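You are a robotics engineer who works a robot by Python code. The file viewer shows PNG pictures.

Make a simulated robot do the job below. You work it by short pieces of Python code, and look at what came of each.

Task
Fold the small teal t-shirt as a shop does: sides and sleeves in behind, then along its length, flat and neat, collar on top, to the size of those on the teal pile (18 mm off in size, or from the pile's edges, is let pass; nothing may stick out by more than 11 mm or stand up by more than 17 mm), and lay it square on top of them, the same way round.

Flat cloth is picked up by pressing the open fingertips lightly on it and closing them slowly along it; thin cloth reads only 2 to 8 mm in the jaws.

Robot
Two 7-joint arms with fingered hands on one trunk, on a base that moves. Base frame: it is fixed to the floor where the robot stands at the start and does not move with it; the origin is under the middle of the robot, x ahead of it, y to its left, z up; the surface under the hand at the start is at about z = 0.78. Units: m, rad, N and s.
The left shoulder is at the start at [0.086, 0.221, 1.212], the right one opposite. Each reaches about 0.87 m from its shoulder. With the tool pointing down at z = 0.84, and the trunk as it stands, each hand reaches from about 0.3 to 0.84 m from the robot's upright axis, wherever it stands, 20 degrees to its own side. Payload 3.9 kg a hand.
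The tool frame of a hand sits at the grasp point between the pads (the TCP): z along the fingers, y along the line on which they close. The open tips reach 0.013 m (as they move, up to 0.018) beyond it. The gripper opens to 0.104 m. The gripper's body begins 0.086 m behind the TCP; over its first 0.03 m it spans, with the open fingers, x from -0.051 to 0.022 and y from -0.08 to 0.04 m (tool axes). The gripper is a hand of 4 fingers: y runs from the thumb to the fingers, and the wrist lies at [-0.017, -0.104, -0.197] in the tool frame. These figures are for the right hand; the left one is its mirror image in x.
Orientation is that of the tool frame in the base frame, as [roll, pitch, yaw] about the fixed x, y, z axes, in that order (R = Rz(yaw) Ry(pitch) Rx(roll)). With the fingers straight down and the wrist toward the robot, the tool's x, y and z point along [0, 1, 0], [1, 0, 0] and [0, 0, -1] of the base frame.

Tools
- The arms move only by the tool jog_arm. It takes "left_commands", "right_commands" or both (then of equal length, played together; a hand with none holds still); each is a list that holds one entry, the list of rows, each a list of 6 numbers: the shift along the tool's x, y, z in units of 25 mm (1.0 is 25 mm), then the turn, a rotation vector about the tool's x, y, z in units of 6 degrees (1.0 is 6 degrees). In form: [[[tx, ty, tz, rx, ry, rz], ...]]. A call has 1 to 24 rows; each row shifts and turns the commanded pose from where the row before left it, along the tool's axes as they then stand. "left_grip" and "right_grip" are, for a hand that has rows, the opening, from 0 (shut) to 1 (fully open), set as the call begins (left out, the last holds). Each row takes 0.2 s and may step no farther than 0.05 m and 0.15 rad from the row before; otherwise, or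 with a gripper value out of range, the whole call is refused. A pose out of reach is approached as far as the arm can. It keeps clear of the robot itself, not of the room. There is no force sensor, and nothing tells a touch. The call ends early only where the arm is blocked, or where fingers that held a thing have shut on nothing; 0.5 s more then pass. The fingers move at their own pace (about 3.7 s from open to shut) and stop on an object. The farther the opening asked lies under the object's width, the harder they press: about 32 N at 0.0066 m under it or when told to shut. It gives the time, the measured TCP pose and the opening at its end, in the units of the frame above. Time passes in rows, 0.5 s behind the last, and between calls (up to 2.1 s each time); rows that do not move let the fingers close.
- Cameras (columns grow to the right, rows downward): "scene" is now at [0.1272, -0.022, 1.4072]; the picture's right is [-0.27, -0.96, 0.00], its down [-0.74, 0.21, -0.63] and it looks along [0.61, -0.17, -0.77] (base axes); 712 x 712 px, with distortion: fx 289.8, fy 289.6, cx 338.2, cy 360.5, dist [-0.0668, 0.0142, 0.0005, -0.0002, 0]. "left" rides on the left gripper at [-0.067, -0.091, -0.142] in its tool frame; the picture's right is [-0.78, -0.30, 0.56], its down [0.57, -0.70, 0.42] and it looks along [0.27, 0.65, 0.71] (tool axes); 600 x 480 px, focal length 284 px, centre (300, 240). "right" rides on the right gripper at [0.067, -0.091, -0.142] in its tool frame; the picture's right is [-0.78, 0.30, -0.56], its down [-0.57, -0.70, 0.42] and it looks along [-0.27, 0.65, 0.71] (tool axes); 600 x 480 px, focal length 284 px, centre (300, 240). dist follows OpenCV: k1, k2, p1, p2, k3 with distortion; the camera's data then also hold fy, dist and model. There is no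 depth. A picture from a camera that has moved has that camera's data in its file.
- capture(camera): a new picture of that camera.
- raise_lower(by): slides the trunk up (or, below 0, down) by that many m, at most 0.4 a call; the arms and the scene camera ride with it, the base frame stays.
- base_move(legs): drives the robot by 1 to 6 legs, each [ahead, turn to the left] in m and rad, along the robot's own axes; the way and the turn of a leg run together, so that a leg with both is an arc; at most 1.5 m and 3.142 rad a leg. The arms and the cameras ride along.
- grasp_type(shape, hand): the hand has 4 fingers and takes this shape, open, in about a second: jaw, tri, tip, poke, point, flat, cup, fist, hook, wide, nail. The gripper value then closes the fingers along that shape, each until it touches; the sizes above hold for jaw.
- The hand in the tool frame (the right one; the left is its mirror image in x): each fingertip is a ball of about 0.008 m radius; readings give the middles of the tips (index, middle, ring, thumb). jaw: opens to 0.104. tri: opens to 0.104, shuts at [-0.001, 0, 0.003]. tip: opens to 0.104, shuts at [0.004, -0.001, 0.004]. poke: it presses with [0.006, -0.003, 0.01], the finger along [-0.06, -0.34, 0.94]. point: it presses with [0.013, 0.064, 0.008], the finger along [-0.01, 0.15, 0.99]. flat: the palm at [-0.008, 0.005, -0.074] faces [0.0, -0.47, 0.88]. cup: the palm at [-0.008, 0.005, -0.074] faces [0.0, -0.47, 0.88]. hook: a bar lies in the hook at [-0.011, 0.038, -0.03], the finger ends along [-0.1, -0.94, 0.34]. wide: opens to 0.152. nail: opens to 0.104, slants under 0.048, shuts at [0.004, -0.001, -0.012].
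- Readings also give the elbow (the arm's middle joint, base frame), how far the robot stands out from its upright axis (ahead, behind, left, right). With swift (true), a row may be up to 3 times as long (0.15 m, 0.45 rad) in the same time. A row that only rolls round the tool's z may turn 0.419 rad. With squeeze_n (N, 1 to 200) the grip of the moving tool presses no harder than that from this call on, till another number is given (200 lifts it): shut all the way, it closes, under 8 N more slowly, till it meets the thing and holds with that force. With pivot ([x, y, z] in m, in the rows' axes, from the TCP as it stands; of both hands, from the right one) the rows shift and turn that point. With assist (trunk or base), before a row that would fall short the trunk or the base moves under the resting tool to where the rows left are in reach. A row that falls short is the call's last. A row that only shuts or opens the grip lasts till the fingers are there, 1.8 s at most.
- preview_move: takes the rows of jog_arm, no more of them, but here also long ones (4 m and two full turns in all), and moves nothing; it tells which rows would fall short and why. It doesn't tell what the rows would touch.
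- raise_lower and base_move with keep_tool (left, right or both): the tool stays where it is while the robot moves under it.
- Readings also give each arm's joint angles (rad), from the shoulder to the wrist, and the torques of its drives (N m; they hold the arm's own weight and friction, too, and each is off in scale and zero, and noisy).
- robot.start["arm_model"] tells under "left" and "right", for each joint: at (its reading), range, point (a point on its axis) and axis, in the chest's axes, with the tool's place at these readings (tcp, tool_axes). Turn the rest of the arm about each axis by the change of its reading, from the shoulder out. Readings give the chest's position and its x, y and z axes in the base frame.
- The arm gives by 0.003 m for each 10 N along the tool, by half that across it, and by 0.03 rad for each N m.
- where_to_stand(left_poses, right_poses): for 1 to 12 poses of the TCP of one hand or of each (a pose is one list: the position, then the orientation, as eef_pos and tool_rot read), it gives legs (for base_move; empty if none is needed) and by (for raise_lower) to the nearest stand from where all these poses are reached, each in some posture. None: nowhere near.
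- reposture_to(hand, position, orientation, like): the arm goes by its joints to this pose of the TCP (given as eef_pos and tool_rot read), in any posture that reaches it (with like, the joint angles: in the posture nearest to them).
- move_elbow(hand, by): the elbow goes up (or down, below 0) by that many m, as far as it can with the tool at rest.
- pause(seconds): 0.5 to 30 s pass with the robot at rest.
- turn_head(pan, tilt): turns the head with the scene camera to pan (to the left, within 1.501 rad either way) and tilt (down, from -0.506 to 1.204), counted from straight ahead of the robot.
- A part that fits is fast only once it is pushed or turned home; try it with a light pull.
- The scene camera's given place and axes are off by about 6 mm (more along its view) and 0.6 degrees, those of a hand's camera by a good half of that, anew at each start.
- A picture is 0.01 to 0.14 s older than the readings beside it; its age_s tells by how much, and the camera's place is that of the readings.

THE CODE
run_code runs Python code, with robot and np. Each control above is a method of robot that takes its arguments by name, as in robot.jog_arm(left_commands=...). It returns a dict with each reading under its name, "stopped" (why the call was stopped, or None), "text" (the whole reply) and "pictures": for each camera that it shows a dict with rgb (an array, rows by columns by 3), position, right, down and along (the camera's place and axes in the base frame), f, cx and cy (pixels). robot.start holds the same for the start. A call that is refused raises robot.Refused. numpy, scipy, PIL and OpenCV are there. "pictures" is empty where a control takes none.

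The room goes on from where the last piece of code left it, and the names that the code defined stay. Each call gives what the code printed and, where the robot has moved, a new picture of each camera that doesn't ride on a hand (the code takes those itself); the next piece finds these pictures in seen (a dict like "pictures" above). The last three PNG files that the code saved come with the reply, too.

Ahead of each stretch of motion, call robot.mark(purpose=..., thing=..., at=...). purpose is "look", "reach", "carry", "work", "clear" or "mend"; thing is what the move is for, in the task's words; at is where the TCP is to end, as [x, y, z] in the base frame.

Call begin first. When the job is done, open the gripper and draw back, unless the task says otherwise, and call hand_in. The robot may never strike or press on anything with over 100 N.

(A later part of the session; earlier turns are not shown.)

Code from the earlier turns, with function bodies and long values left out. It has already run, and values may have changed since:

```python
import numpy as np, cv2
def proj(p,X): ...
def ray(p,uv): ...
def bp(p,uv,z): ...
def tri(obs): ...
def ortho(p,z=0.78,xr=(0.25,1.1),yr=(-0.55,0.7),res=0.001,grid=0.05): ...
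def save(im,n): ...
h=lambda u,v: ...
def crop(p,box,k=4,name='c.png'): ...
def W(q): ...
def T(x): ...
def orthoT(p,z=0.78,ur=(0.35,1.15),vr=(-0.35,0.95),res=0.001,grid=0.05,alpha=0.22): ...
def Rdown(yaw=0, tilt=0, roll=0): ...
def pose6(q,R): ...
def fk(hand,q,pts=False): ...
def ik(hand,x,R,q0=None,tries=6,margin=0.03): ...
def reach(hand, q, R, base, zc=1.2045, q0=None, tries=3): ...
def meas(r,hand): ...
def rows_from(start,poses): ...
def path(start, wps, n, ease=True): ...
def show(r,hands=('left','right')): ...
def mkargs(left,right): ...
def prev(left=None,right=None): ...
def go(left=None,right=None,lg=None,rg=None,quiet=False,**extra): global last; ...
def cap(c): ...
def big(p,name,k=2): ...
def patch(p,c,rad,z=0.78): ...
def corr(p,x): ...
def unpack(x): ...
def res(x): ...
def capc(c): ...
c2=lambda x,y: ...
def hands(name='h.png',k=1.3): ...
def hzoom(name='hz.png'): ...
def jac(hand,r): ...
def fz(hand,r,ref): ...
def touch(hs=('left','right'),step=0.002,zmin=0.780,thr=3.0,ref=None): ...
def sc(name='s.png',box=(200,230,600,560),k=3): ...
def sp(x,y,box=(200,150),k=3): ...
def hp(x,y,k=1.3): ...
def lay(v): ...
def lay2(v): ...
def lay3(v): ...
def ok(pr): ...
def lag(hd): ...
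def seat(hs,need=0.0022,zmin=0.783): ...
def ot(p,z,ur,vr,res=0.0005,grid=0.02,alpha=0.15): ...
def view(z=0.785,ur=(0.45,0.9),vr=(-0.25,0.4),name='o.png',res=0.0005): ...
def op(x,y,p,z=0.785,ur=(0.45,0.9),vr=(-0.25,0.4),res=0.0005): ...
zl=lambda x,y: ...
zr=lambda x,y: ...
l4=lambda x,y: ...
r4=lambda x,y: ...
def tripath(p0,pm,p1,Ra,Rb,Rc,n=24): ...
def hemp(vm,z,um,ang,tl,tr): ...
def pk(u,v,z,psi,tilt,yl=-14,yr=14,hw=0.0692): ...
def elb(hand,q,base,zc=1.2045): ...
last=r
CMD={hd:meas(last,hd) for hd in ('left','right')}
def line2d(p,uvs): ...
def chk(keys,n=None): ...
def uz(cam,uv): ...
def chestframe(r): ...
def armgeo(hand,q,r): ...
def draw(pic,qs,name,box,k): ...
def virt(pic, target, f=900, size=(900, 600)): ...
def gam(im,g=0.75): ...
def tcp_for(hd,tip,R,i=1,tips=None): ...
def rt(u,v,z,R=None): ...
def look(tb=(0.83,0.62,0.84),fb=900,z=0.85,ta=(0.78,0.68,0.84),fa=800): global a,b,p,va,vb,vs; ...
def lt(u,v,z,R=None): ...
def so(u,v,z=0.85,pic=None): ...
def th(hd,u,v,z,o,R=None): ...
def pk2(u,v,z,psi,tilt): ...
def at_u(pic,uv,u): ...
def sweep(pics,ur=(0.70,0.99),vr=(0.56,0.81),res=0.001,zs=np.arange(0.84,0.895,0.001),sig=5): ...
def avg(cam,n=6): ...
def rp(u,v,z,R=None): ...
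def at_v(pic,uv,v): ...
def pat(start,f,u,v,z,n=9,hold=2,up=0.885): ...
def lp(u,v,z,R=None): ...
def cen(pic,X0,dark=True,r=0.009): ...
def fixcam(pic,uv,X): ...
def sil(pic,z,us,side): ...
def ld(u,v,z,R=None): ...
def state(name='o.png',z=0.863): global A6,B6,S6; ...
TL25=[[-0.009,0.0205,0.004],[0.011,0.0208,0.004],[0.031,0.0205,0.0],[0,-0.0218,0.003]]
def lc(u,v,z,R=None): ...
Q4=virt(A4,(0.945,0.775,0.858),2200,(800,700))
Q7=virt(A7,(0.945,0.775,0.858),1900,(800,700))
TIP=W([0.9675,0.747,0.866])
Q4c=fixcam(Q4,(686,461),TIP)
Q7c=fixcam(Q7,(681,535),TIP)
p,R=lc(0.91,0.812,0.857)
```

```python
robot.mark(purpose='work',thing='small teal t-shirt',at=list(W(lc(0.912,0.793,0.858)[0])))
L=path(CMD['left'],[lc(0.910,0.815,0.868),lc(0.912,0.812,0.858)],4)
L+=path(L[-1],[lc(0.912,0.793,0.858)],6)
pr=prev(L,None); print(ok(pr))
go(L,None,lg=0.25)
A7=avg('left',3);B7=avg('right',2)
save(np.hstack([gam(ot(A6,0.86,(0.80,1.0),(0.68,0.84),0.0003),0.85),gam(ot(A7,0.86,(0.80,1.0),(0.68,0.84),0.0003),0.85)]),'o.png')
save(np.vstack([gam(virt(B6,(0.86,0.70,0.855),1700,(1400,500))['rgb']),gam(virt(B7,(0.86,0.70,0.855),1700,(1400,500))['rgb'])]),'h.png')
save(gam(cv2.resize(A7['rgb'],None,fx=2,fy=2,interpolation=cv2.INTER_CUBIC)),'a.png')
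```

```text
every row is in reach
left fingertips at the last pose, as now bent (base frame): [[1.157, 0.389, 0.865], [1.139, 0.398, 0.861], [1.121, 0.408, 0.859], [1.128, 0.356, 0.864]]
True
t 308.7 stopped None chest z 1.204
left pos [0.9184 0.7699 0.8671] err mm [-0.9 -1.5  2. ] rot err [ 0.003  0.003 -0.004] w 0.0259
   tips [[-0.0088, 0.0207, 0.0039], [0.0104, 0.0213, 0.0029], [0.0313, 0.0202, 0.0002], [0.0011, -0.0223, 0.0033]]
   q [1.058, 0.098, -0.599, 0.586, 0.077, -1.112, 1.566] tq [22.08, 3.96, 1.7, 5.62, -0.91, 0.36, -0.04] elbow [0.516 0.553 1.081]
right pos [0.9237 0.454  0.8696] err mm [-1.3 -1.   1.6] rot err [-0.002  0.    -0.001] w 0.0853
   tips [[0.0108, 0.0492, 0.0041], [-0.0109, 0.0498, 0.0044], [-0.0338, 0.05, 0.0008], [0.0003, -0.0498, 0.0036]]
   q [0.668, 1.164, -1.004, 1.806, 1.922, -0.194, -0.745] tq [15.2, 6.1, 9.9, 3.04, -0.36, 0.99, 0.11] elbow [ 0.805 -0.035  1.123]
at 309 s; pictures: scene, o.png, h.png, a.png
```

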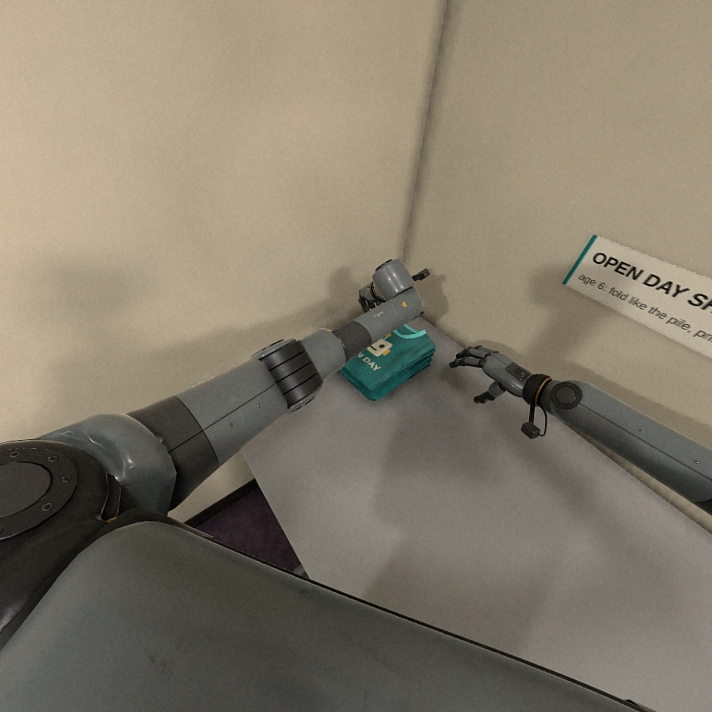

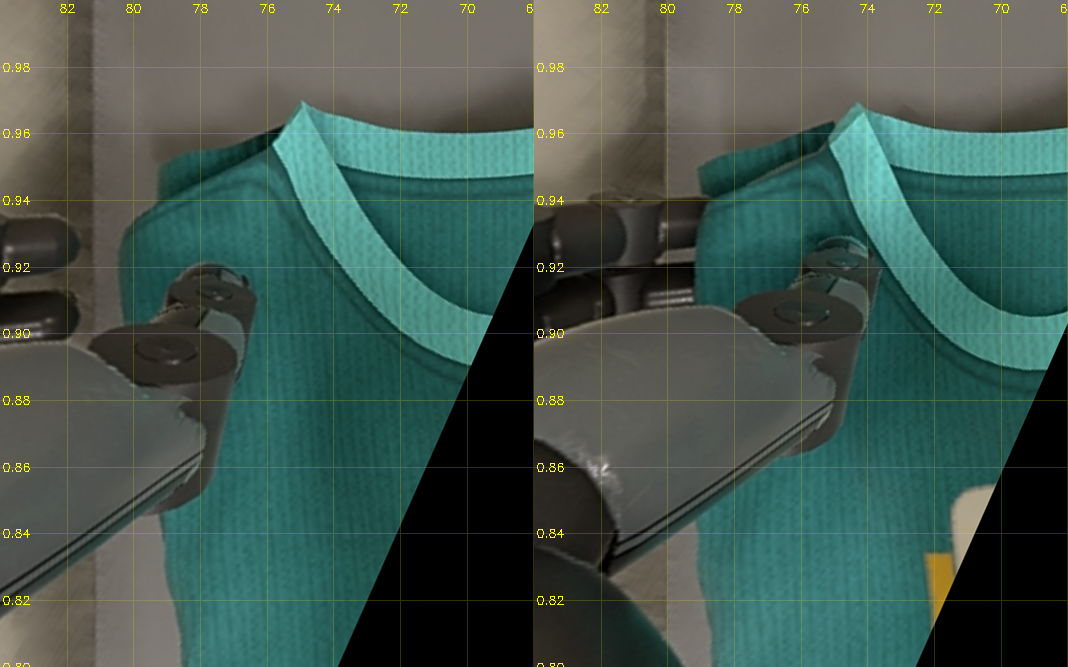

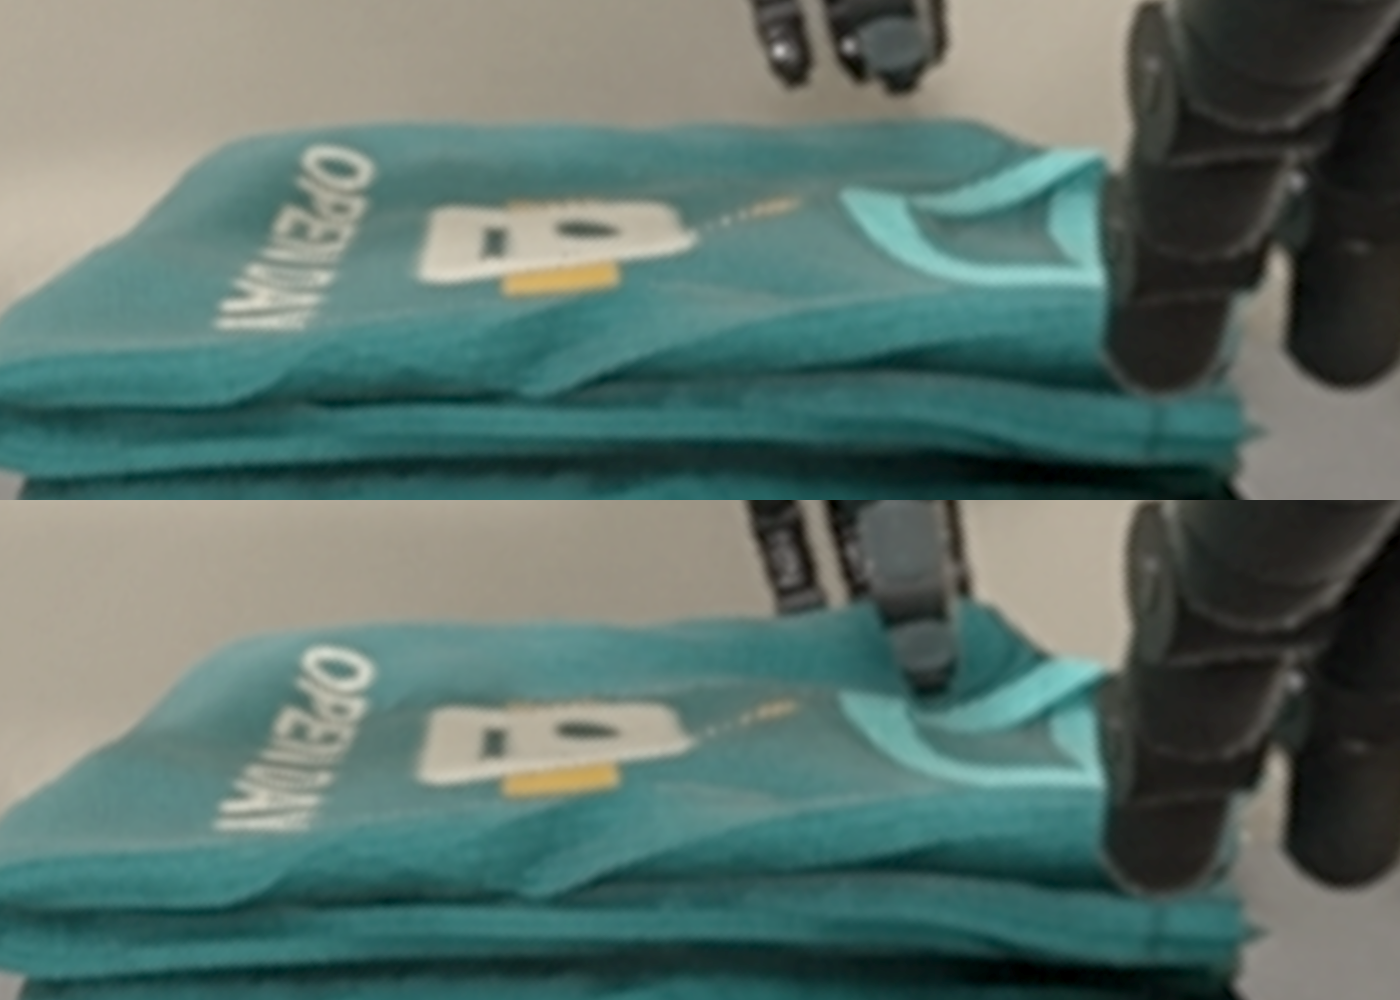

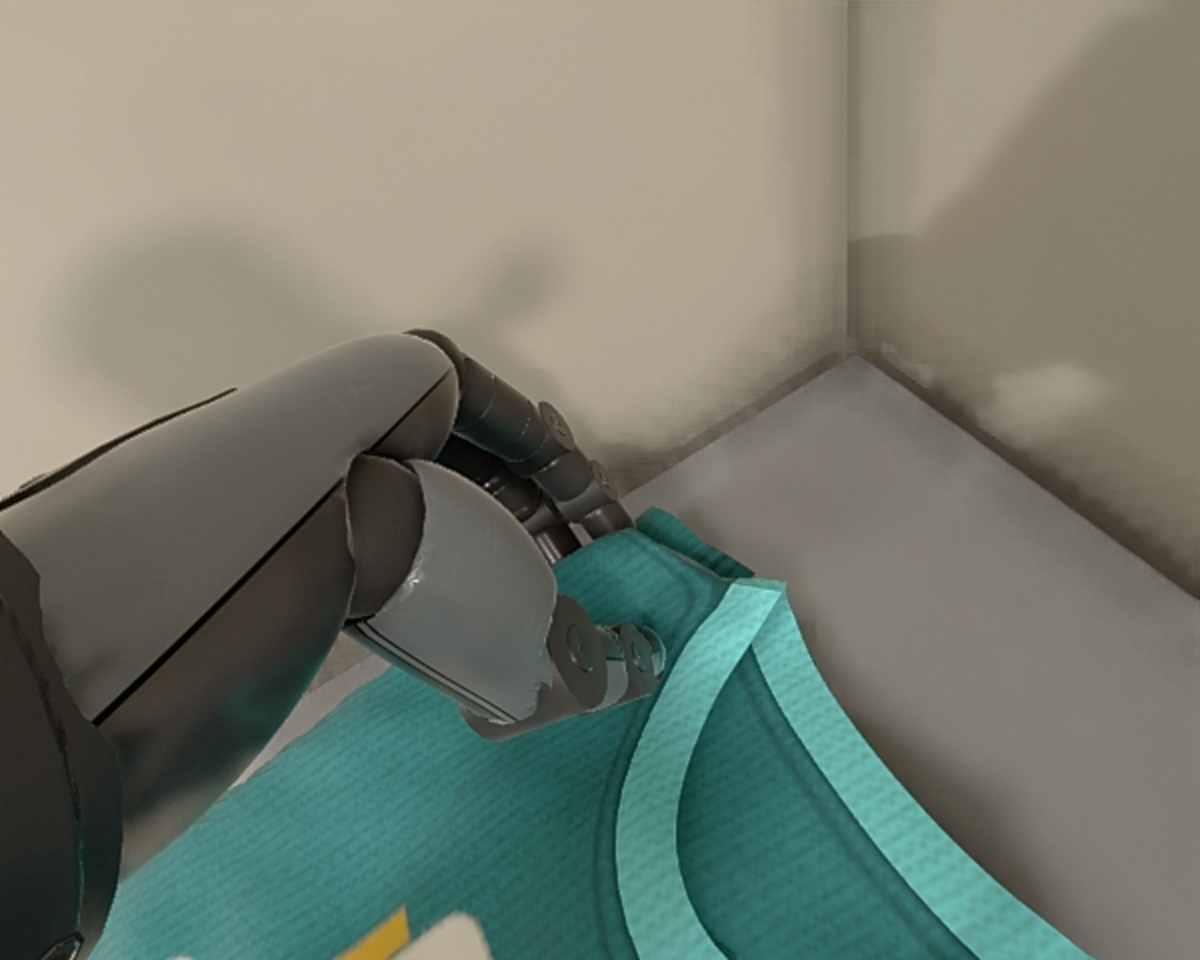

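```python
robot.mark(purpose='clear',thing='small teal t-shirt',at=list(W(lc(0.915,0.803,0.884)[0])))
L=path(CMD['left'],[lc(0.912,0.792,0.859)],2)
L+=path(L[-1],[lc(0.912,0.794,0.870),lc(0.915,0.803,0.884)],5)
pr=prev(L,None); print(ok(pr))
go(L,None,lg=0.36)
A8=avg('left',3);B8=avg('right',2)
save(np.hstack([gam(ot(A6,0.86,(0.76,1.0),(0.68,0.84),0.0003),0.85),gam(ot(A8,0.86,(0.76,1.0),(0.68,0.84),0.0003),0.85)]),'o.png')
save(np.vstack([gam(virt(B6,(0.86,0.70,0.855),1700,(1400,500))['rgb']),gam(virt(B8,(0.86,0.70,0.855),1700,(1400,500))['rgb'])]),'h.png')
save(gam(cv2.resize(A8['rgb'],None,fx=2,fy=2,interpolation=cv2.INTER_CUBIC)),'a.png')
```

```text
every row is in reach
left fingertips at the last pose, as now bent (base frame): [[1.163, 0.397, 0.891], [1.146, 0.407, 0.887], [1.128, 0.416, 0.885], [1.135, 0.364, 0.891]]
True
t 311.0 stopped None chest z 1.204
left pos [0.9218 0.7801 0.8931] err mm [-0.5 -1.3  2. ] rot err [ 0.001  0.004 -0.004] w 0.0359
   tips [[-0.009, 0.0267, 0.0035], [0.0118, 0.0257, 0.0041], [0.0324, 0.0274, -0.0002], [0.0002, -0.0272, 0.003]]
   q [1.101, 0.112, -0.574, 0.579, 0.101, -1.138, 1.525] tq [22.1, 4.52, 1.51, 5.95, -0.92, 0.42, -0.07] elbow [0.521 0.558 1.094]
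right pos [0.9238 0.454  0.8695] err mm [-1.2 -1.   1.5] rot err [-0.002 -0.002 -0.001] w 0.0853
   tips [[0.0108, 0.0492, 0.0041], [-0.0109, 0.0498, 0.0044], [-0.0338, 0.05, 0.0008], [0.0003, -0.0498, 0.0036]]
   q [0.668, 1.164, -1.004, 1.806, 1.922, -0.194, -0.745] tq [15.11, 6.07, 9.6, 2.85, -0.34, 0.98, 0.06] elbow [ 0.805 -0.035  1.123]
at 311 s; pictures: scene, o.png, h.png, a.png
```

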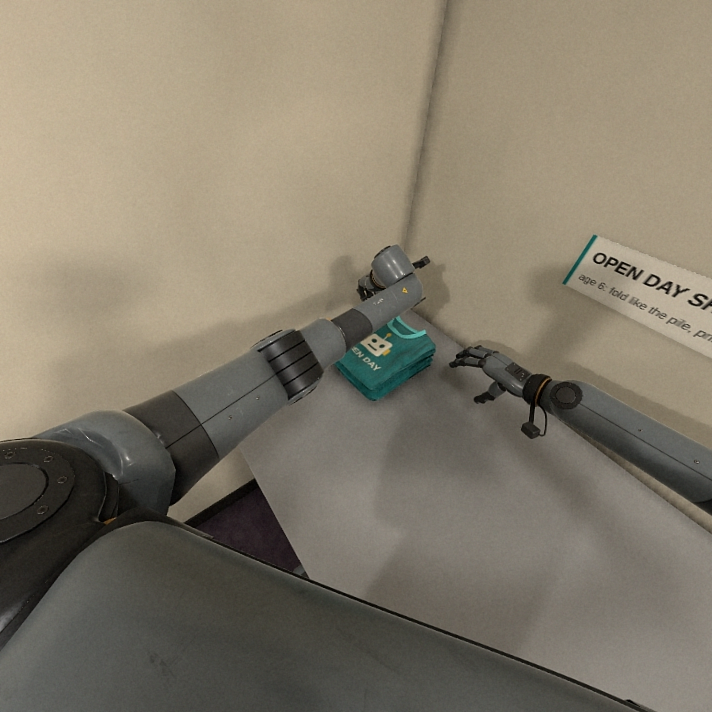

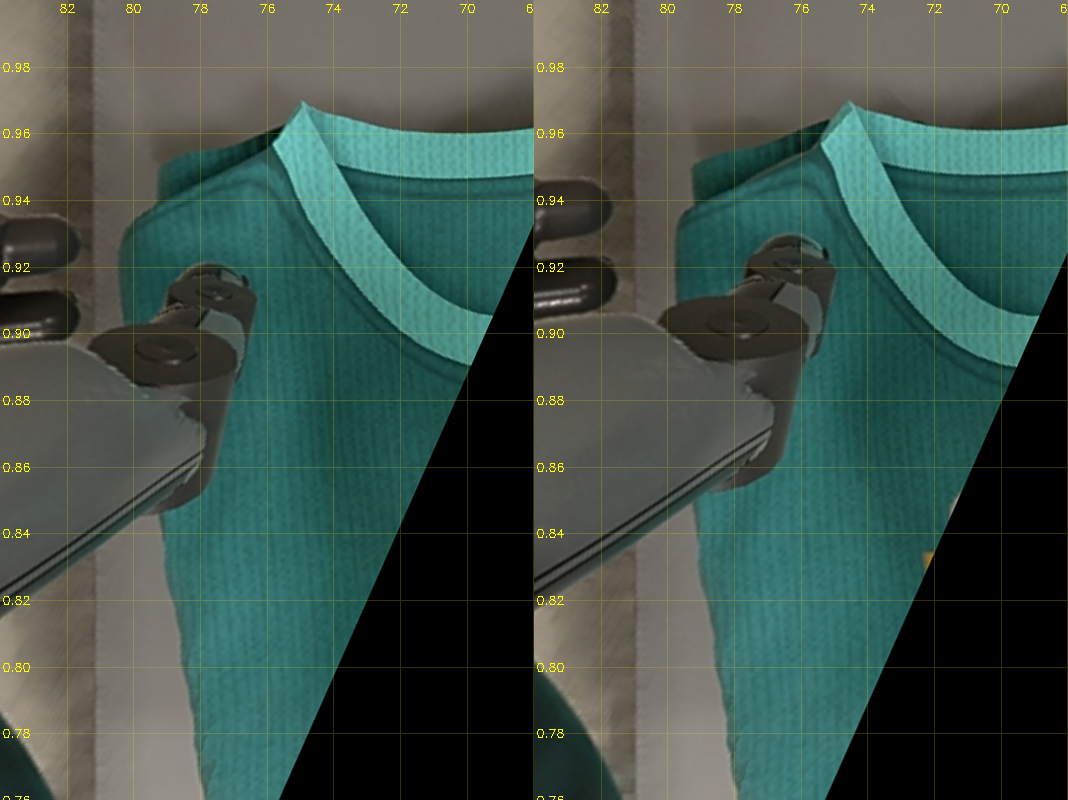

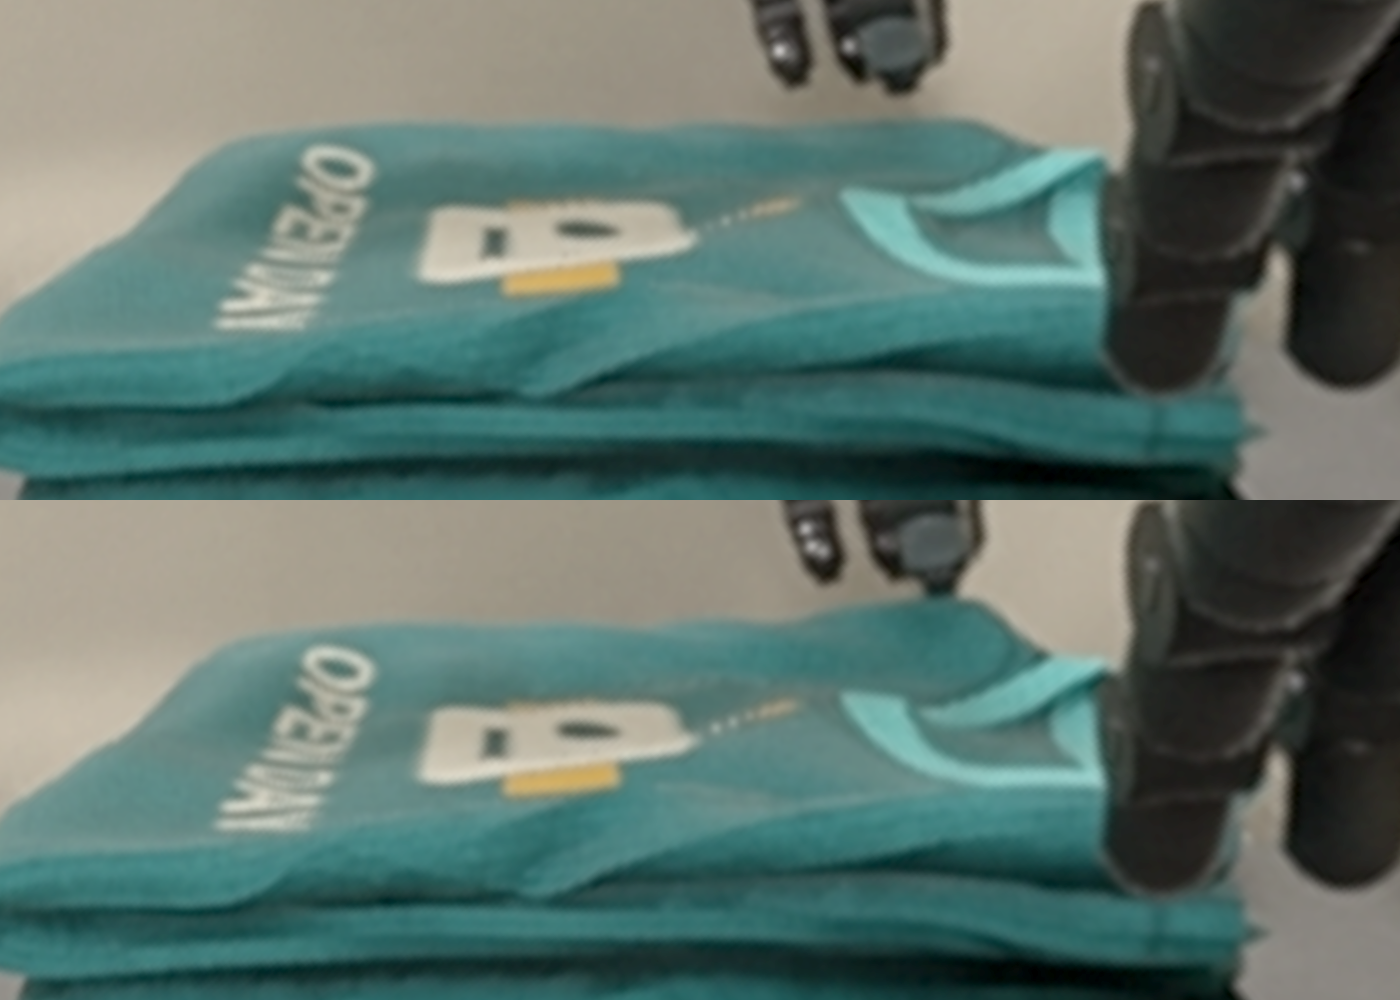

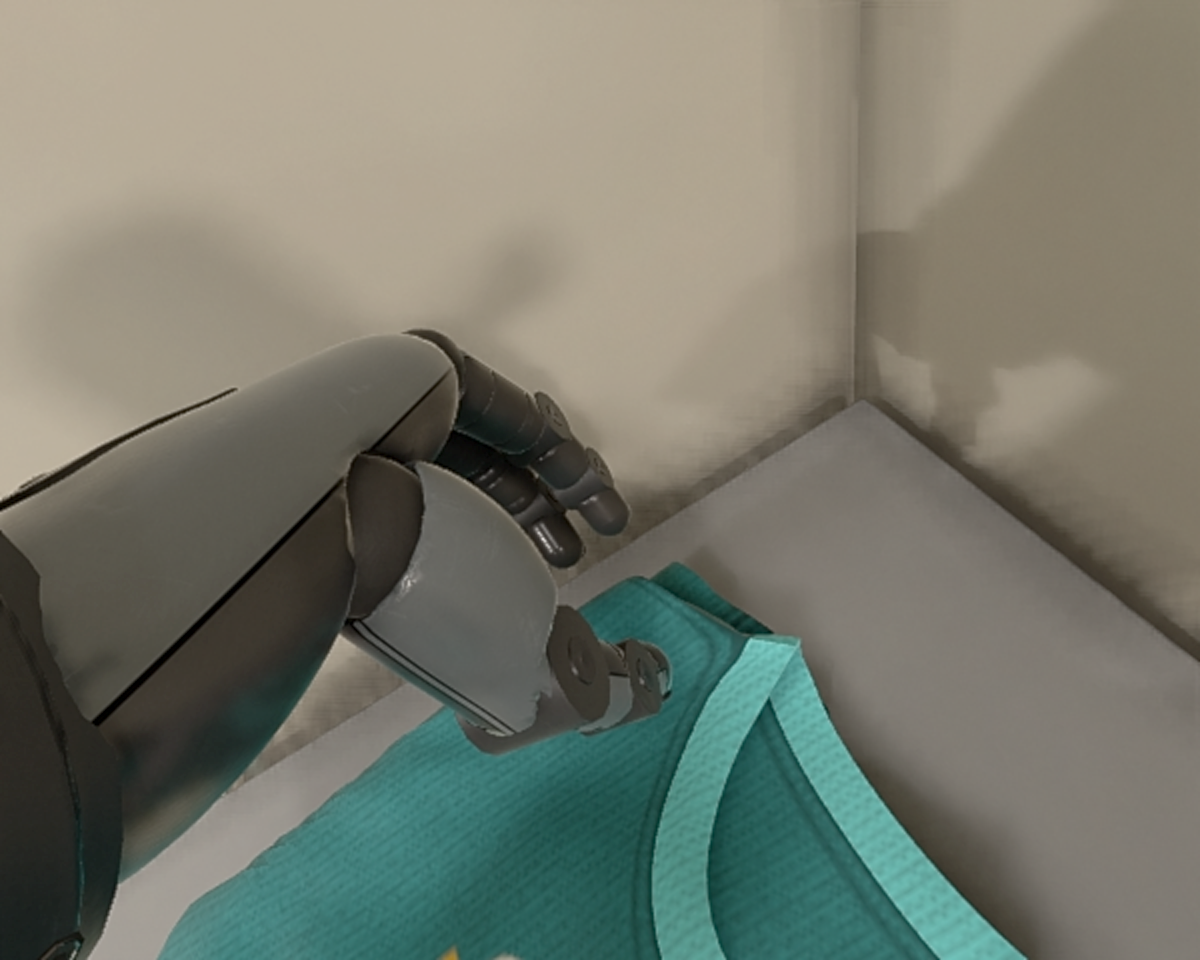

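```python
def crest(B,v,us=np.arange(0.76,0.96,0.01)):
    # silhouette height of the cloth in plane v, from the right cam
    out=[]
    zs=np.arange(0.90,0.84,-0.00025)
    for u in us:
        P=np.array([W((u,v,z)) for z in zs]); uv=proj(B,P).astype(np.float32)
        c=cv2.remap(B['rgb'].astype(np.float32),uv[:,0][None],uv[:,1][None],cv2.INTER_LINEAR)[0]
        g=c[:,1]-c[:,0]; i=np.argmax(g>14); out.append(round(zs[i],4))
    return out
print(np.round(np.arange(0.76,0.96,0.01),2))
print(crest(B6,0.775)); print(crest(B8,0.775))
ims=[]
for A in (A6,A7,A8):
    V=virt(A,(0.945,0.785,0.855),2200,(600,600)); ims.append(gam(V['rgb'],0.7)); print(T(A['position']))
save(np.hstack(ims),'o.png')
```

```text
[0.76 0.77 0.78 0.79 0.8  0.81 0.82 0.83 0.84 0.85 0.86 0.87 0.88 0.89
 0.9  0.91 0.92 0.93 0.94 0.95]
[np.float64(0.8728), np.float64(0.874), np.float64(0.8745), np.float64(0.8745), np.float64(0.8738), np.float64(0.8738), np.float64(0.8743), np.float64(0.8738), np.float64(0.8728), np.float64(0.8725), np.float64(0.8738), np.float64(0.8733), np.float64(0.8725), np.float64(0.8728), np.float64(0.8735), np.float64(0.8738), np.float64(0.8745), np.float64(0.8745), np.float64(0.8733), np.float64(0.8693)]
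[np.float64(0.873), np.float64(0.874), np.float64(0.8745), np.float64(0.8743), np.float64(0.8738), np.float64(0.8738), np.float64(0.8745), np.float64(0.874), np.float64(0.8733), np.float64(0.8733), np.float64(0.8748), np.float64(0.875), np.float64(0.874), np.float64(0.8748), np.float64(0.8778), np.float64(0.8793), np.float64(0.8803), np.float64(0.8823), np.float64(0.8793), np.float64(0.872)]
[0.93266119 0.69642942 1.04564862]
[0.93883116 0.67822174 1.02134852]
[0.94219218 0.68870522 1.04754864]
at 311 s; pictures: o.png
```

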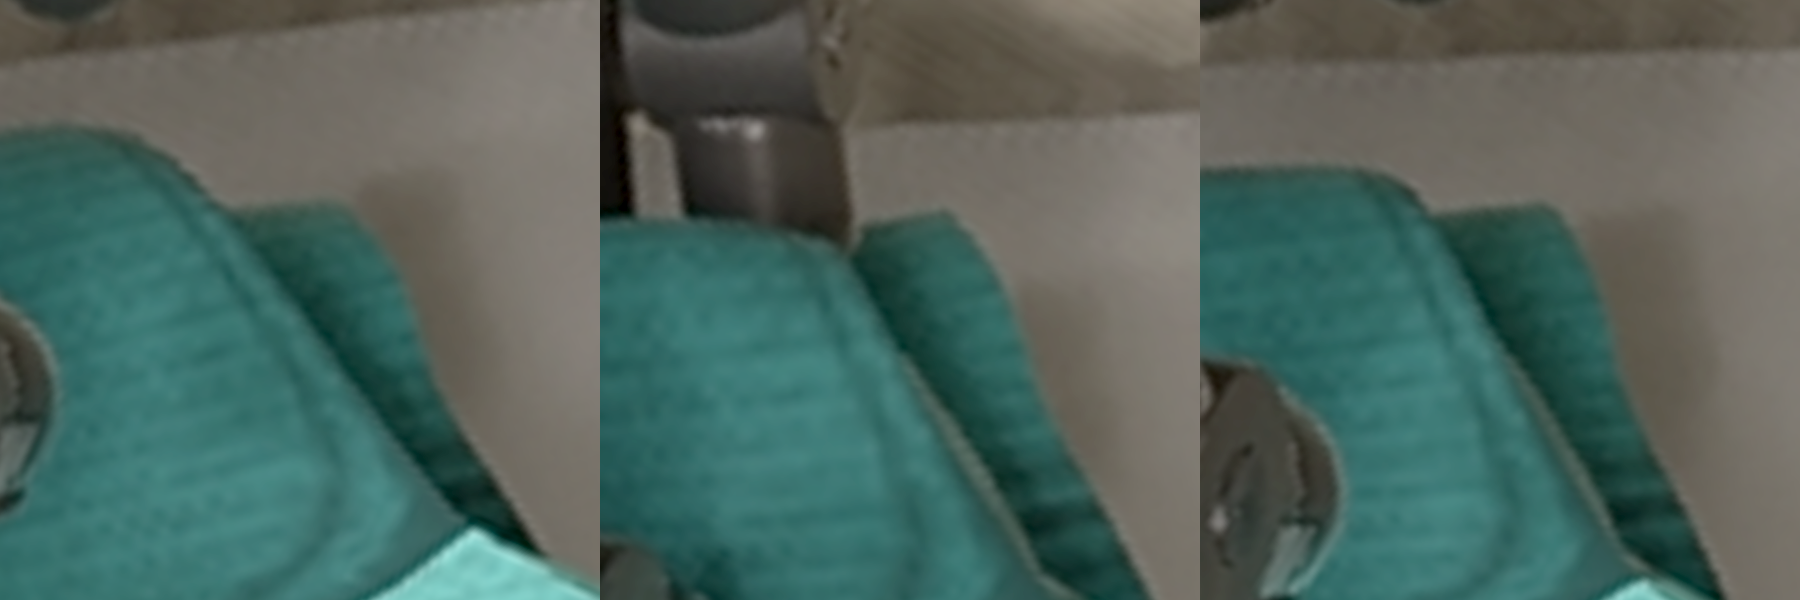

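```python
Vs=[virt(A,(0.945,0.785,0.855),2200,(600,600)) for A in (A6,A7,A8)]
for obs in ([(Vs[0],(345,205)),(Vs[1],(345,212)),(Vs[2],(350,207))],[(Vs[0],(345,205)),(Vs[2],(350,207))],[(Vs[1],(345,212)),(Vs[2],(350,207))]):
    X,e=tri([(p,np.array(uv,float)) for p,uv in obs]); print(np.round(T(X),4),e)
for z in (0.845,0.85,0.855,0.86):
    print(z,[np.round(T(bp(V,[uv],z)[0]),4) for V,uv in zip(Vs,[(345,205),(345,212),(350,207)])])
S8=avg('scene',4)
save(np.hstack([gam(virt(S8,(0.87,0.64,0.85),2600,(900,800))['rgb'],0.75),gam(virt(B8,(0.90,0.59,0.85),1300,(900,800))['rgb'],0.75)]),'o.png')
print(T(B8['position']),T(S8['position']))
```

```text
[0.9503 0.7951 0.8543] [array([-5.7, -1.5]), array([ 5.8, -2.6]), array([-0. ,  4.3])]
[0.9497 0.7887 0.8666] [array([ 0.6, -1.3]), array([-0.7,  1.2])]
[0.9503 0.7989 0.8486] [array([2.4, 0.3]), array([-2.2, -0.3])]
0.845 [array([0.9517, 0.7997, 0.845 ]), array([0.9504, 0.8014, 0.845 ]), array([0.9507, 0.8008, 0.845 ])]
0.85 [array([0.9512, 0.7971, 0.85  ]), array([0.95  , 0.7979, 0.85  ]), array([0.9505, 0.798 , 0.85  ])]
0.855 [array([0.9508, 0.7945, 0.855 ]), array([0.9497, 0.7944, 0.855 ]), array([0.9503, 0.7952, 0.855 ])]
0.86 [array([0.9503, 0.792 , 0.86  ]), array([0.9494, 0.7909, 0.86  ]), array([0.9501, 0.7925, 0.86  ])]
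[0.84937907 0.30261611 0.94990672] [0.43343415 0.29974917 1.40430001]
at 311 s; pictures: o.png
```

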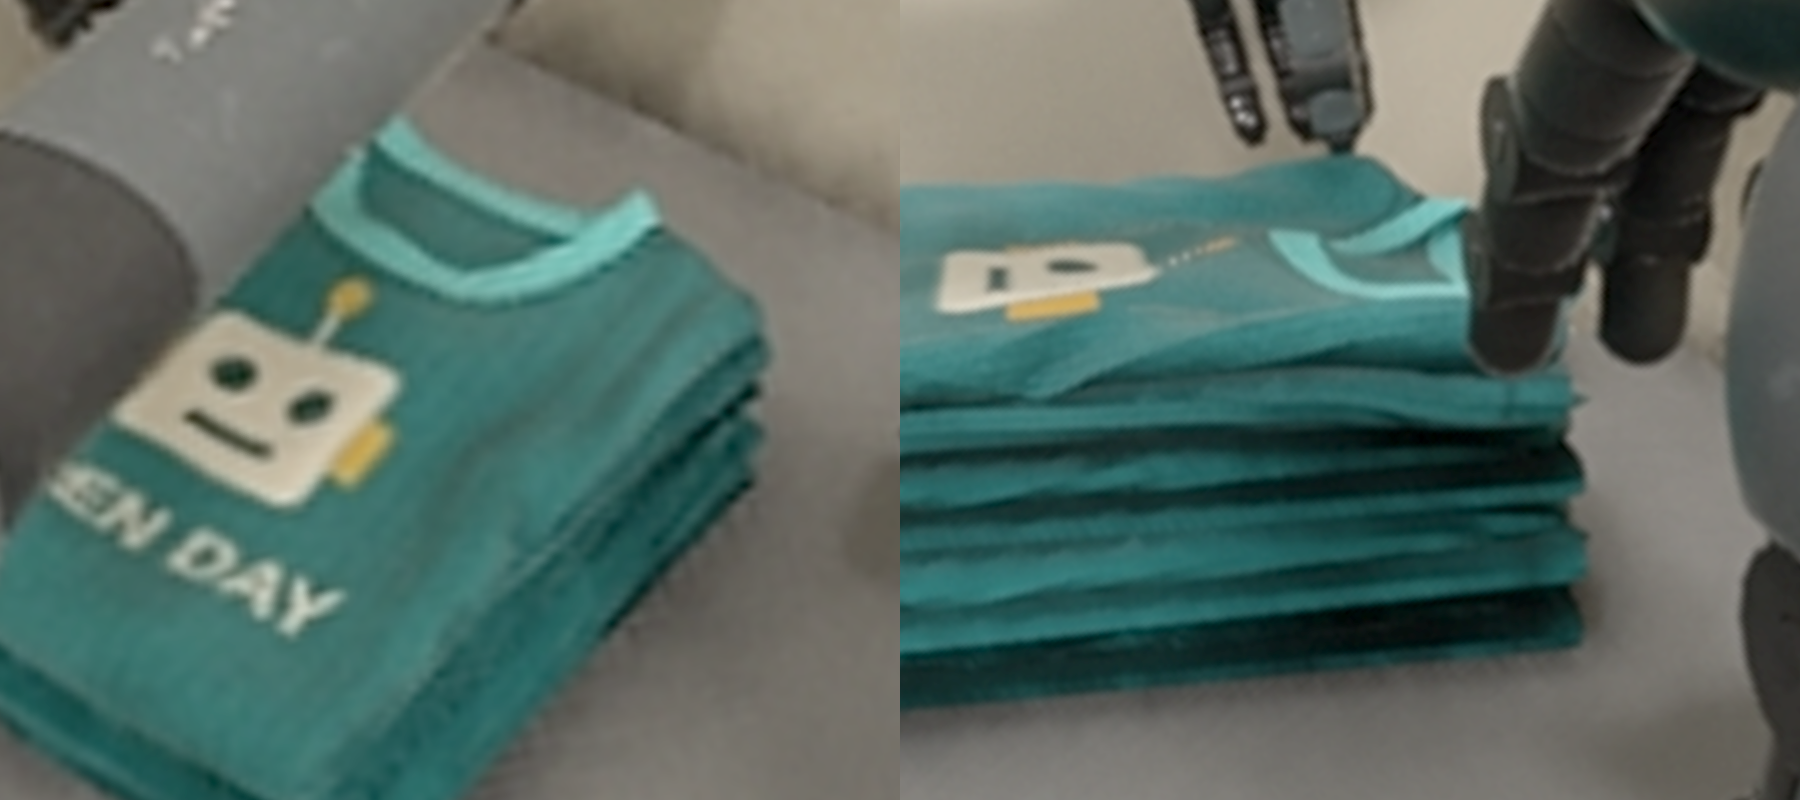

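```python
am=robot.start['arm_model']['left']
print([j['range'] for j in am['joints']] if isinstance(am,dict) and 'joints' in am else am)
TL8=[[-0.0108,0.0492,0.0041],[0.0109,0.0498,0.0044],[0.0338,0.05,0.0008],[0,-0.0498,0.0036]]
def lo(u,v,z,R): return (np.array([u,v,z])-R@np.array(TL8[1]),R)
for yaw,tilt,roll in [(84,-12,-10),(84,-12,-15),(80,-12,-8),(84,-8,-10),(84,-15,-12)]:
    R=Rdown(yaw,tilt,roll)
    L=path(CMD['left'],[lo(0.925,0.815,0.88,R)],6); L+=path(L[-1],[lo(0.925,0.812,0.85,R)],4); L+=path(L[-1],[lo(0.925,0.792,0.85,R)],4)
    print(yaw,tilt,roll); pr=prev(L,None); ok(pr)
    p,_=L[-1]; print([np.round(p+R@np.array(t),4).tolist() for t in TL8])
```

```text
{'at': [0.91787, 0.6264, -0.55763, 1.91131, 0.62012, -1.77954, 0.91089], 'range': [[-1.15192, 2.96706], [-0.40143, 2.56563], [-2.56563, 2.56563], [0.03491, 2.51327], [-2.86234, 2.86234], [-2.00713, 2.00713], [-3.00197, 3.00197]], 'point': [[0.0698, 0.1536, 0.0001], [0.0861, 0.2207, 0.0078], [0.1514, 0.262, -0.0317], [0.3231, 0.3392, -0.1119], [0.3901, 0.2622, -0.0633], [0.5123, 0.1219, 0.088], [0.5455, 0.1223, 0.0442]], 'axis': [[0.0001, -0.9553, -0.2955], [0.6074, -0.2347, 0.7589], [-0.7524, -0.4764, 0.4549], [-0.1053, -0.5947, -0.797], [-0.3616, 0.7695, -0.5265], [-0.624, -0.6193, -0.4766], [-0.6028, -0.0068, 0.7979]], 'slides': [False, False, False, False, False, False, False], 'tcp': [0.6172, 0.1064, -0.1084], 'tool_axes': [[-0.0103, 0.9999, 0.0007], [0.9999, 0.0103, 0.0012], [0.0012, 0.0007, -1.0]]}
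84 -12 -10
left hand would fall short: row 9 (row 9: the arm is stretched; short by 0.01 m and 0.0 rad; the last pose is in reach with the trunk moved by -0.05 m; with assist the robot looks for a place from which the rows are in reach)
left fingertips at the last pose, as now bent (base frame): [[1.157, 0.364, 0.86], [1.139, 0.372, 0.857], [1.121, 0.384, 0.857], [1.123, 0.323, 0.871]]
[[0.9461, 0.7893, 0.8542], [0.925, 0.792, 0.85], [0.9021, 0.7954, 0.8495], [0.9218, 0.6945, 0.8731]]
84 -12 -15
every row is in reach
left fingertips at the last pose, as now bent (base frame): [[1.156, 0.364, 0.862], [1.139, 0.373, 0.857], [1.121, 0.384, 0.855], [1.122, 0.323, 0.871]]
[[0.9457, 0.7893, 0.856], [0.925, 0.792, 0.85], [0.9022, 0.7953, 0.8474], [0.9198, 0.6948, 0.8736]]
80 -12 -8
left hand would fall short: row 8, 9 (row 8: the arm is stretched; short by 0.006 m and 0.0 rad; the last pose is in reach with the trunk moved by -0.05 m; with assist the robot looks for a place from which the rows are in reach)
left fingertips at the last pose, as now bent (base frame): [[1.156, 0.363, 0.86], [1.138, 0.373, 0.857], [1.121, 0.386, 0.858], [1.119, 0.324, 0.871]]
[[0.946, 0.7878, 0.8534], [0.925, 0.792, 0.85], [0.9024, 0.797, 0.8503], [0.9158, 0.6949, 0.8728]]
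84 -8 -10
left hand would fall short: row 7, 9 (row 7: the arm is stretched; short by 0.006 m and 0.0 rad; another posture of the arm reaches the last pose; with assist the robot looks for a place from which the rows are in reach)
left fingertips at the last pose, as now bent (base frame): [[1.157, 0.364, 0.859], [1.14, 0.372, 0.856], [1.121, 0.383, 0.856], [1.123, 0.321, 0.866]]
[[0.9461, 0.7892, 0.8541], [0.925, 0.792, 0.85], [0.902, 0.7951, 0.8495], [0.9228, 0.6932, 0.8663]]
84 -15 -12
left hand would fall short: row 7, 10 (row 7: the arm is stretched; short by 0.006 m and 0.0 rad; another posture of the arm reaches the last pose; with assist the robot looks for a place from which the rows are in reach)
left fingertips at the last pose, as now bent (base frame): [[1.157, 0.364, 0.862], [1.139, 0.373, 0.858], [1.121, 0.384, 0.858], [1.122, 0.324, 0.875]]
[[0.946, 0.7893, 0.8549], [0.925, 0.792, 0.85], [0.9021, 0.7955, 0.8486], [0.9201, 0.696, 0.8782]]
at 311 s; pictures: scene
```

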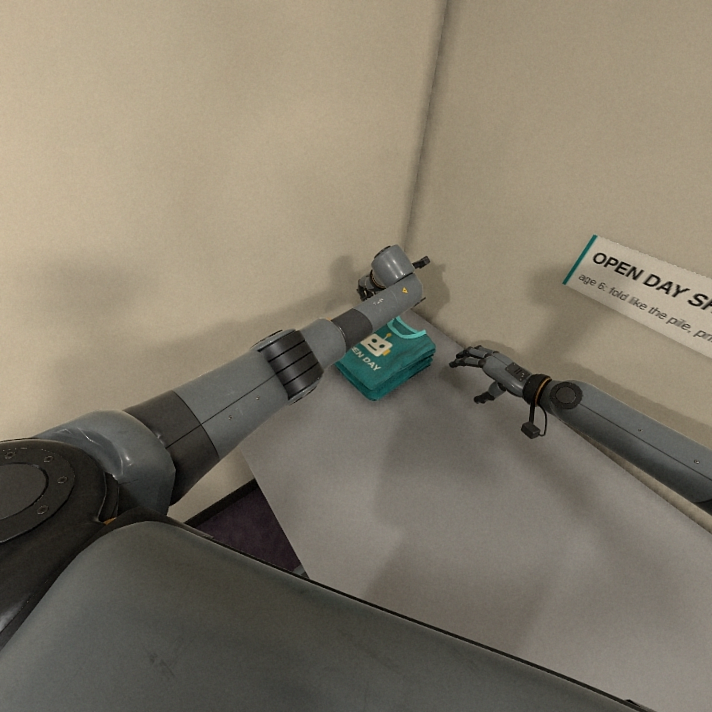

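```python
Rh=Rdown(84,-12,-16)
robot.mark(purpose='work',thing='small teal t-shirt',at=list(W(lo(0.924,0.792,0.8465,Rh)[0])))
# open on the way down; the fingers stay about where they are while the thumb swings in, above the cloth
L=path(CMD['left'],[lo(0.922,0.816,0.882,Rh)],5)
L+=path(L[-1],[lo(0.924,0.815,0.862,Rh),lo(0.924,0.811,0.8465,Rh)],5)
L+=path(L[-1],[lo(0.924,0.792,0.8465,Rh)],5)
pr=prev(L,None); g=ok(pr); print(g)
for p,R in L: print(np.round(p+R@np.array(TL8[1]),4),np.round(p+R@np.array(TL8[3]),4), np.round(p+R@np.array([-0.025,0.07,-0.06]),3))
```

```text
every row is in reach
left fingertips at the last pose, as now bent (base frame): [[1.156, 0.365, 0.859], [1.138, 0.373, 0.854], [1.12, 0.384, 0.851], [1.121, 0.324, 0.868]]
True
[0.9189 0.8296 0.883 ] [0.9176 0.7297 0.891 ] [0.939 0.851 0.954]
[0.9197 0.8261 0.8827] [0.9172 0.7267 0.8949] [0.94  0.85  0.952]
[0.9207 0.8221 0.8824] [0.9169 0.7234 0.8993] [0.942 0.849 0.951]
[0.9215 0.8184 0.8821] [0.9166 0.7206 0.9031] [0.943 0.848 0.949]
[0.922 0.816 0.882] [0.9164 0.7188 0.9057] [0.944 0.847 0.948]
[0.9228 0.8159 0.8766] [0.9172 0.7187 0.9003] [0.944 0.847 0.943]
[0.9237 0.8155 0.8686] [0.9181 0.7183 0.8922] [0.945 0.847 0.935]
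[0.924  0.8147 0.8595] [0.9184 0.7175 0.8832] [0.946 0.846 0.926]
[0.924  0.8127 0.8516] [0.9184 0.7155 0.8753] [0.946 0.844 0.918]
[0.924  0.811  0.8465] [0.9184 0.7138 0.8702] [0.946 0.842 0.913]
[0.924  0.8082 0.8465] [0.9184 0.711  0.8702] [0.946 0.839 0.913]
[0.924  0.8039 0.8465] [0.9184 0.7067 0.8702] [0.946 0.835 0.913]
[0.924  0.7991 0.8465] [0.9184 0.7019 0.8702] [0.946 0.83  0.913]
[0.924  0.7948 0.8465] [0.9184 0.6976 0.8702] [0.946 0.826 0.913]
[0.924  0.792  0.8465] [0.9184 0.6948 0.8702] [0.946 0.823 0.913]
at 311 s; pictures: scene
```

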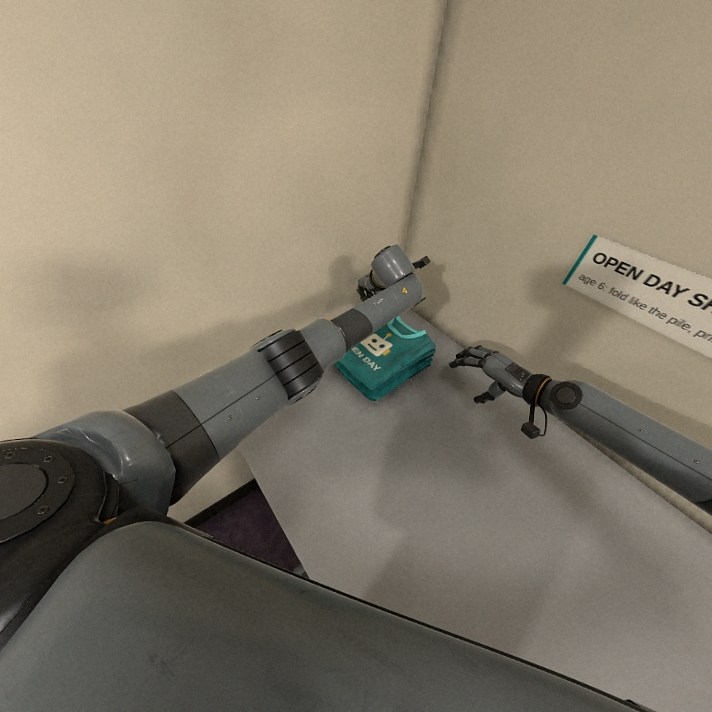

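```python
go(L[:10],None,lg=0.8)
A9=avg('left',3);B9=avg('right',2)
save(gam(cv2.resize(A9['rgb'],None,fx=2,fy=2,interpolation=cv2.INTER_CUBIC)),'a.png')
V9=virt(A9,(0.945,0.785,0.855),1800,(800,600))
save(np.hstack([gam(V9['rgb'],0.7),gam(ot(A9,0.85,(0.85,1.0),(0.70,0.85),0.00025),0.75)[:600]]),'o.png')
print(T(A9['position']))
```

```text
t 313.4 stopped None chest z 1.204
left pos [0.9254 0.7607 0.8658] err mm [ 0.  -2.1  2.2] rot err [0.003 0.002 0.002] w 0.084
   tips [[-0.0113, 0.0493, 0.0044], [0.0107, 0.0491, 0.004], [0.0341, 0.0484, 0.0], [0.0003, -0.0505, 0.003]]
   q [1.206, 0.056, -0.517, 0.34, 0.312, -1.03, 1.386] tq [22.24, 5.3, 0.28, 5.65, -0.79, 0.36, -0.07] elbow [0.54  0.543 1.121]
right pos [0.9239 0.454  0.8696] err mm [-1.1 -1.   1.6] rot err [-0.002 -0.002 -0.001] w 0.0853
   tips [[0.0108, 0.0492, 0.0041], [-0.0109, 0.0498, 0.0044], [-0.0338, 0.05, 0.0008], [0.0003, -0.0498, 0.0036]]
   q [0.668, 1.164, -1.004, 1.806, 1.922, -0.194, -0.745] tq [14.54, 5.78, 9.79, 2.79, -0.37, 0.99, 0.08] elbow [ 0.805 -0.035  1.123]
[0.94243528 0.69829315 1.03450455]
at 313 s; pictures: scene, a.png, o.png
```

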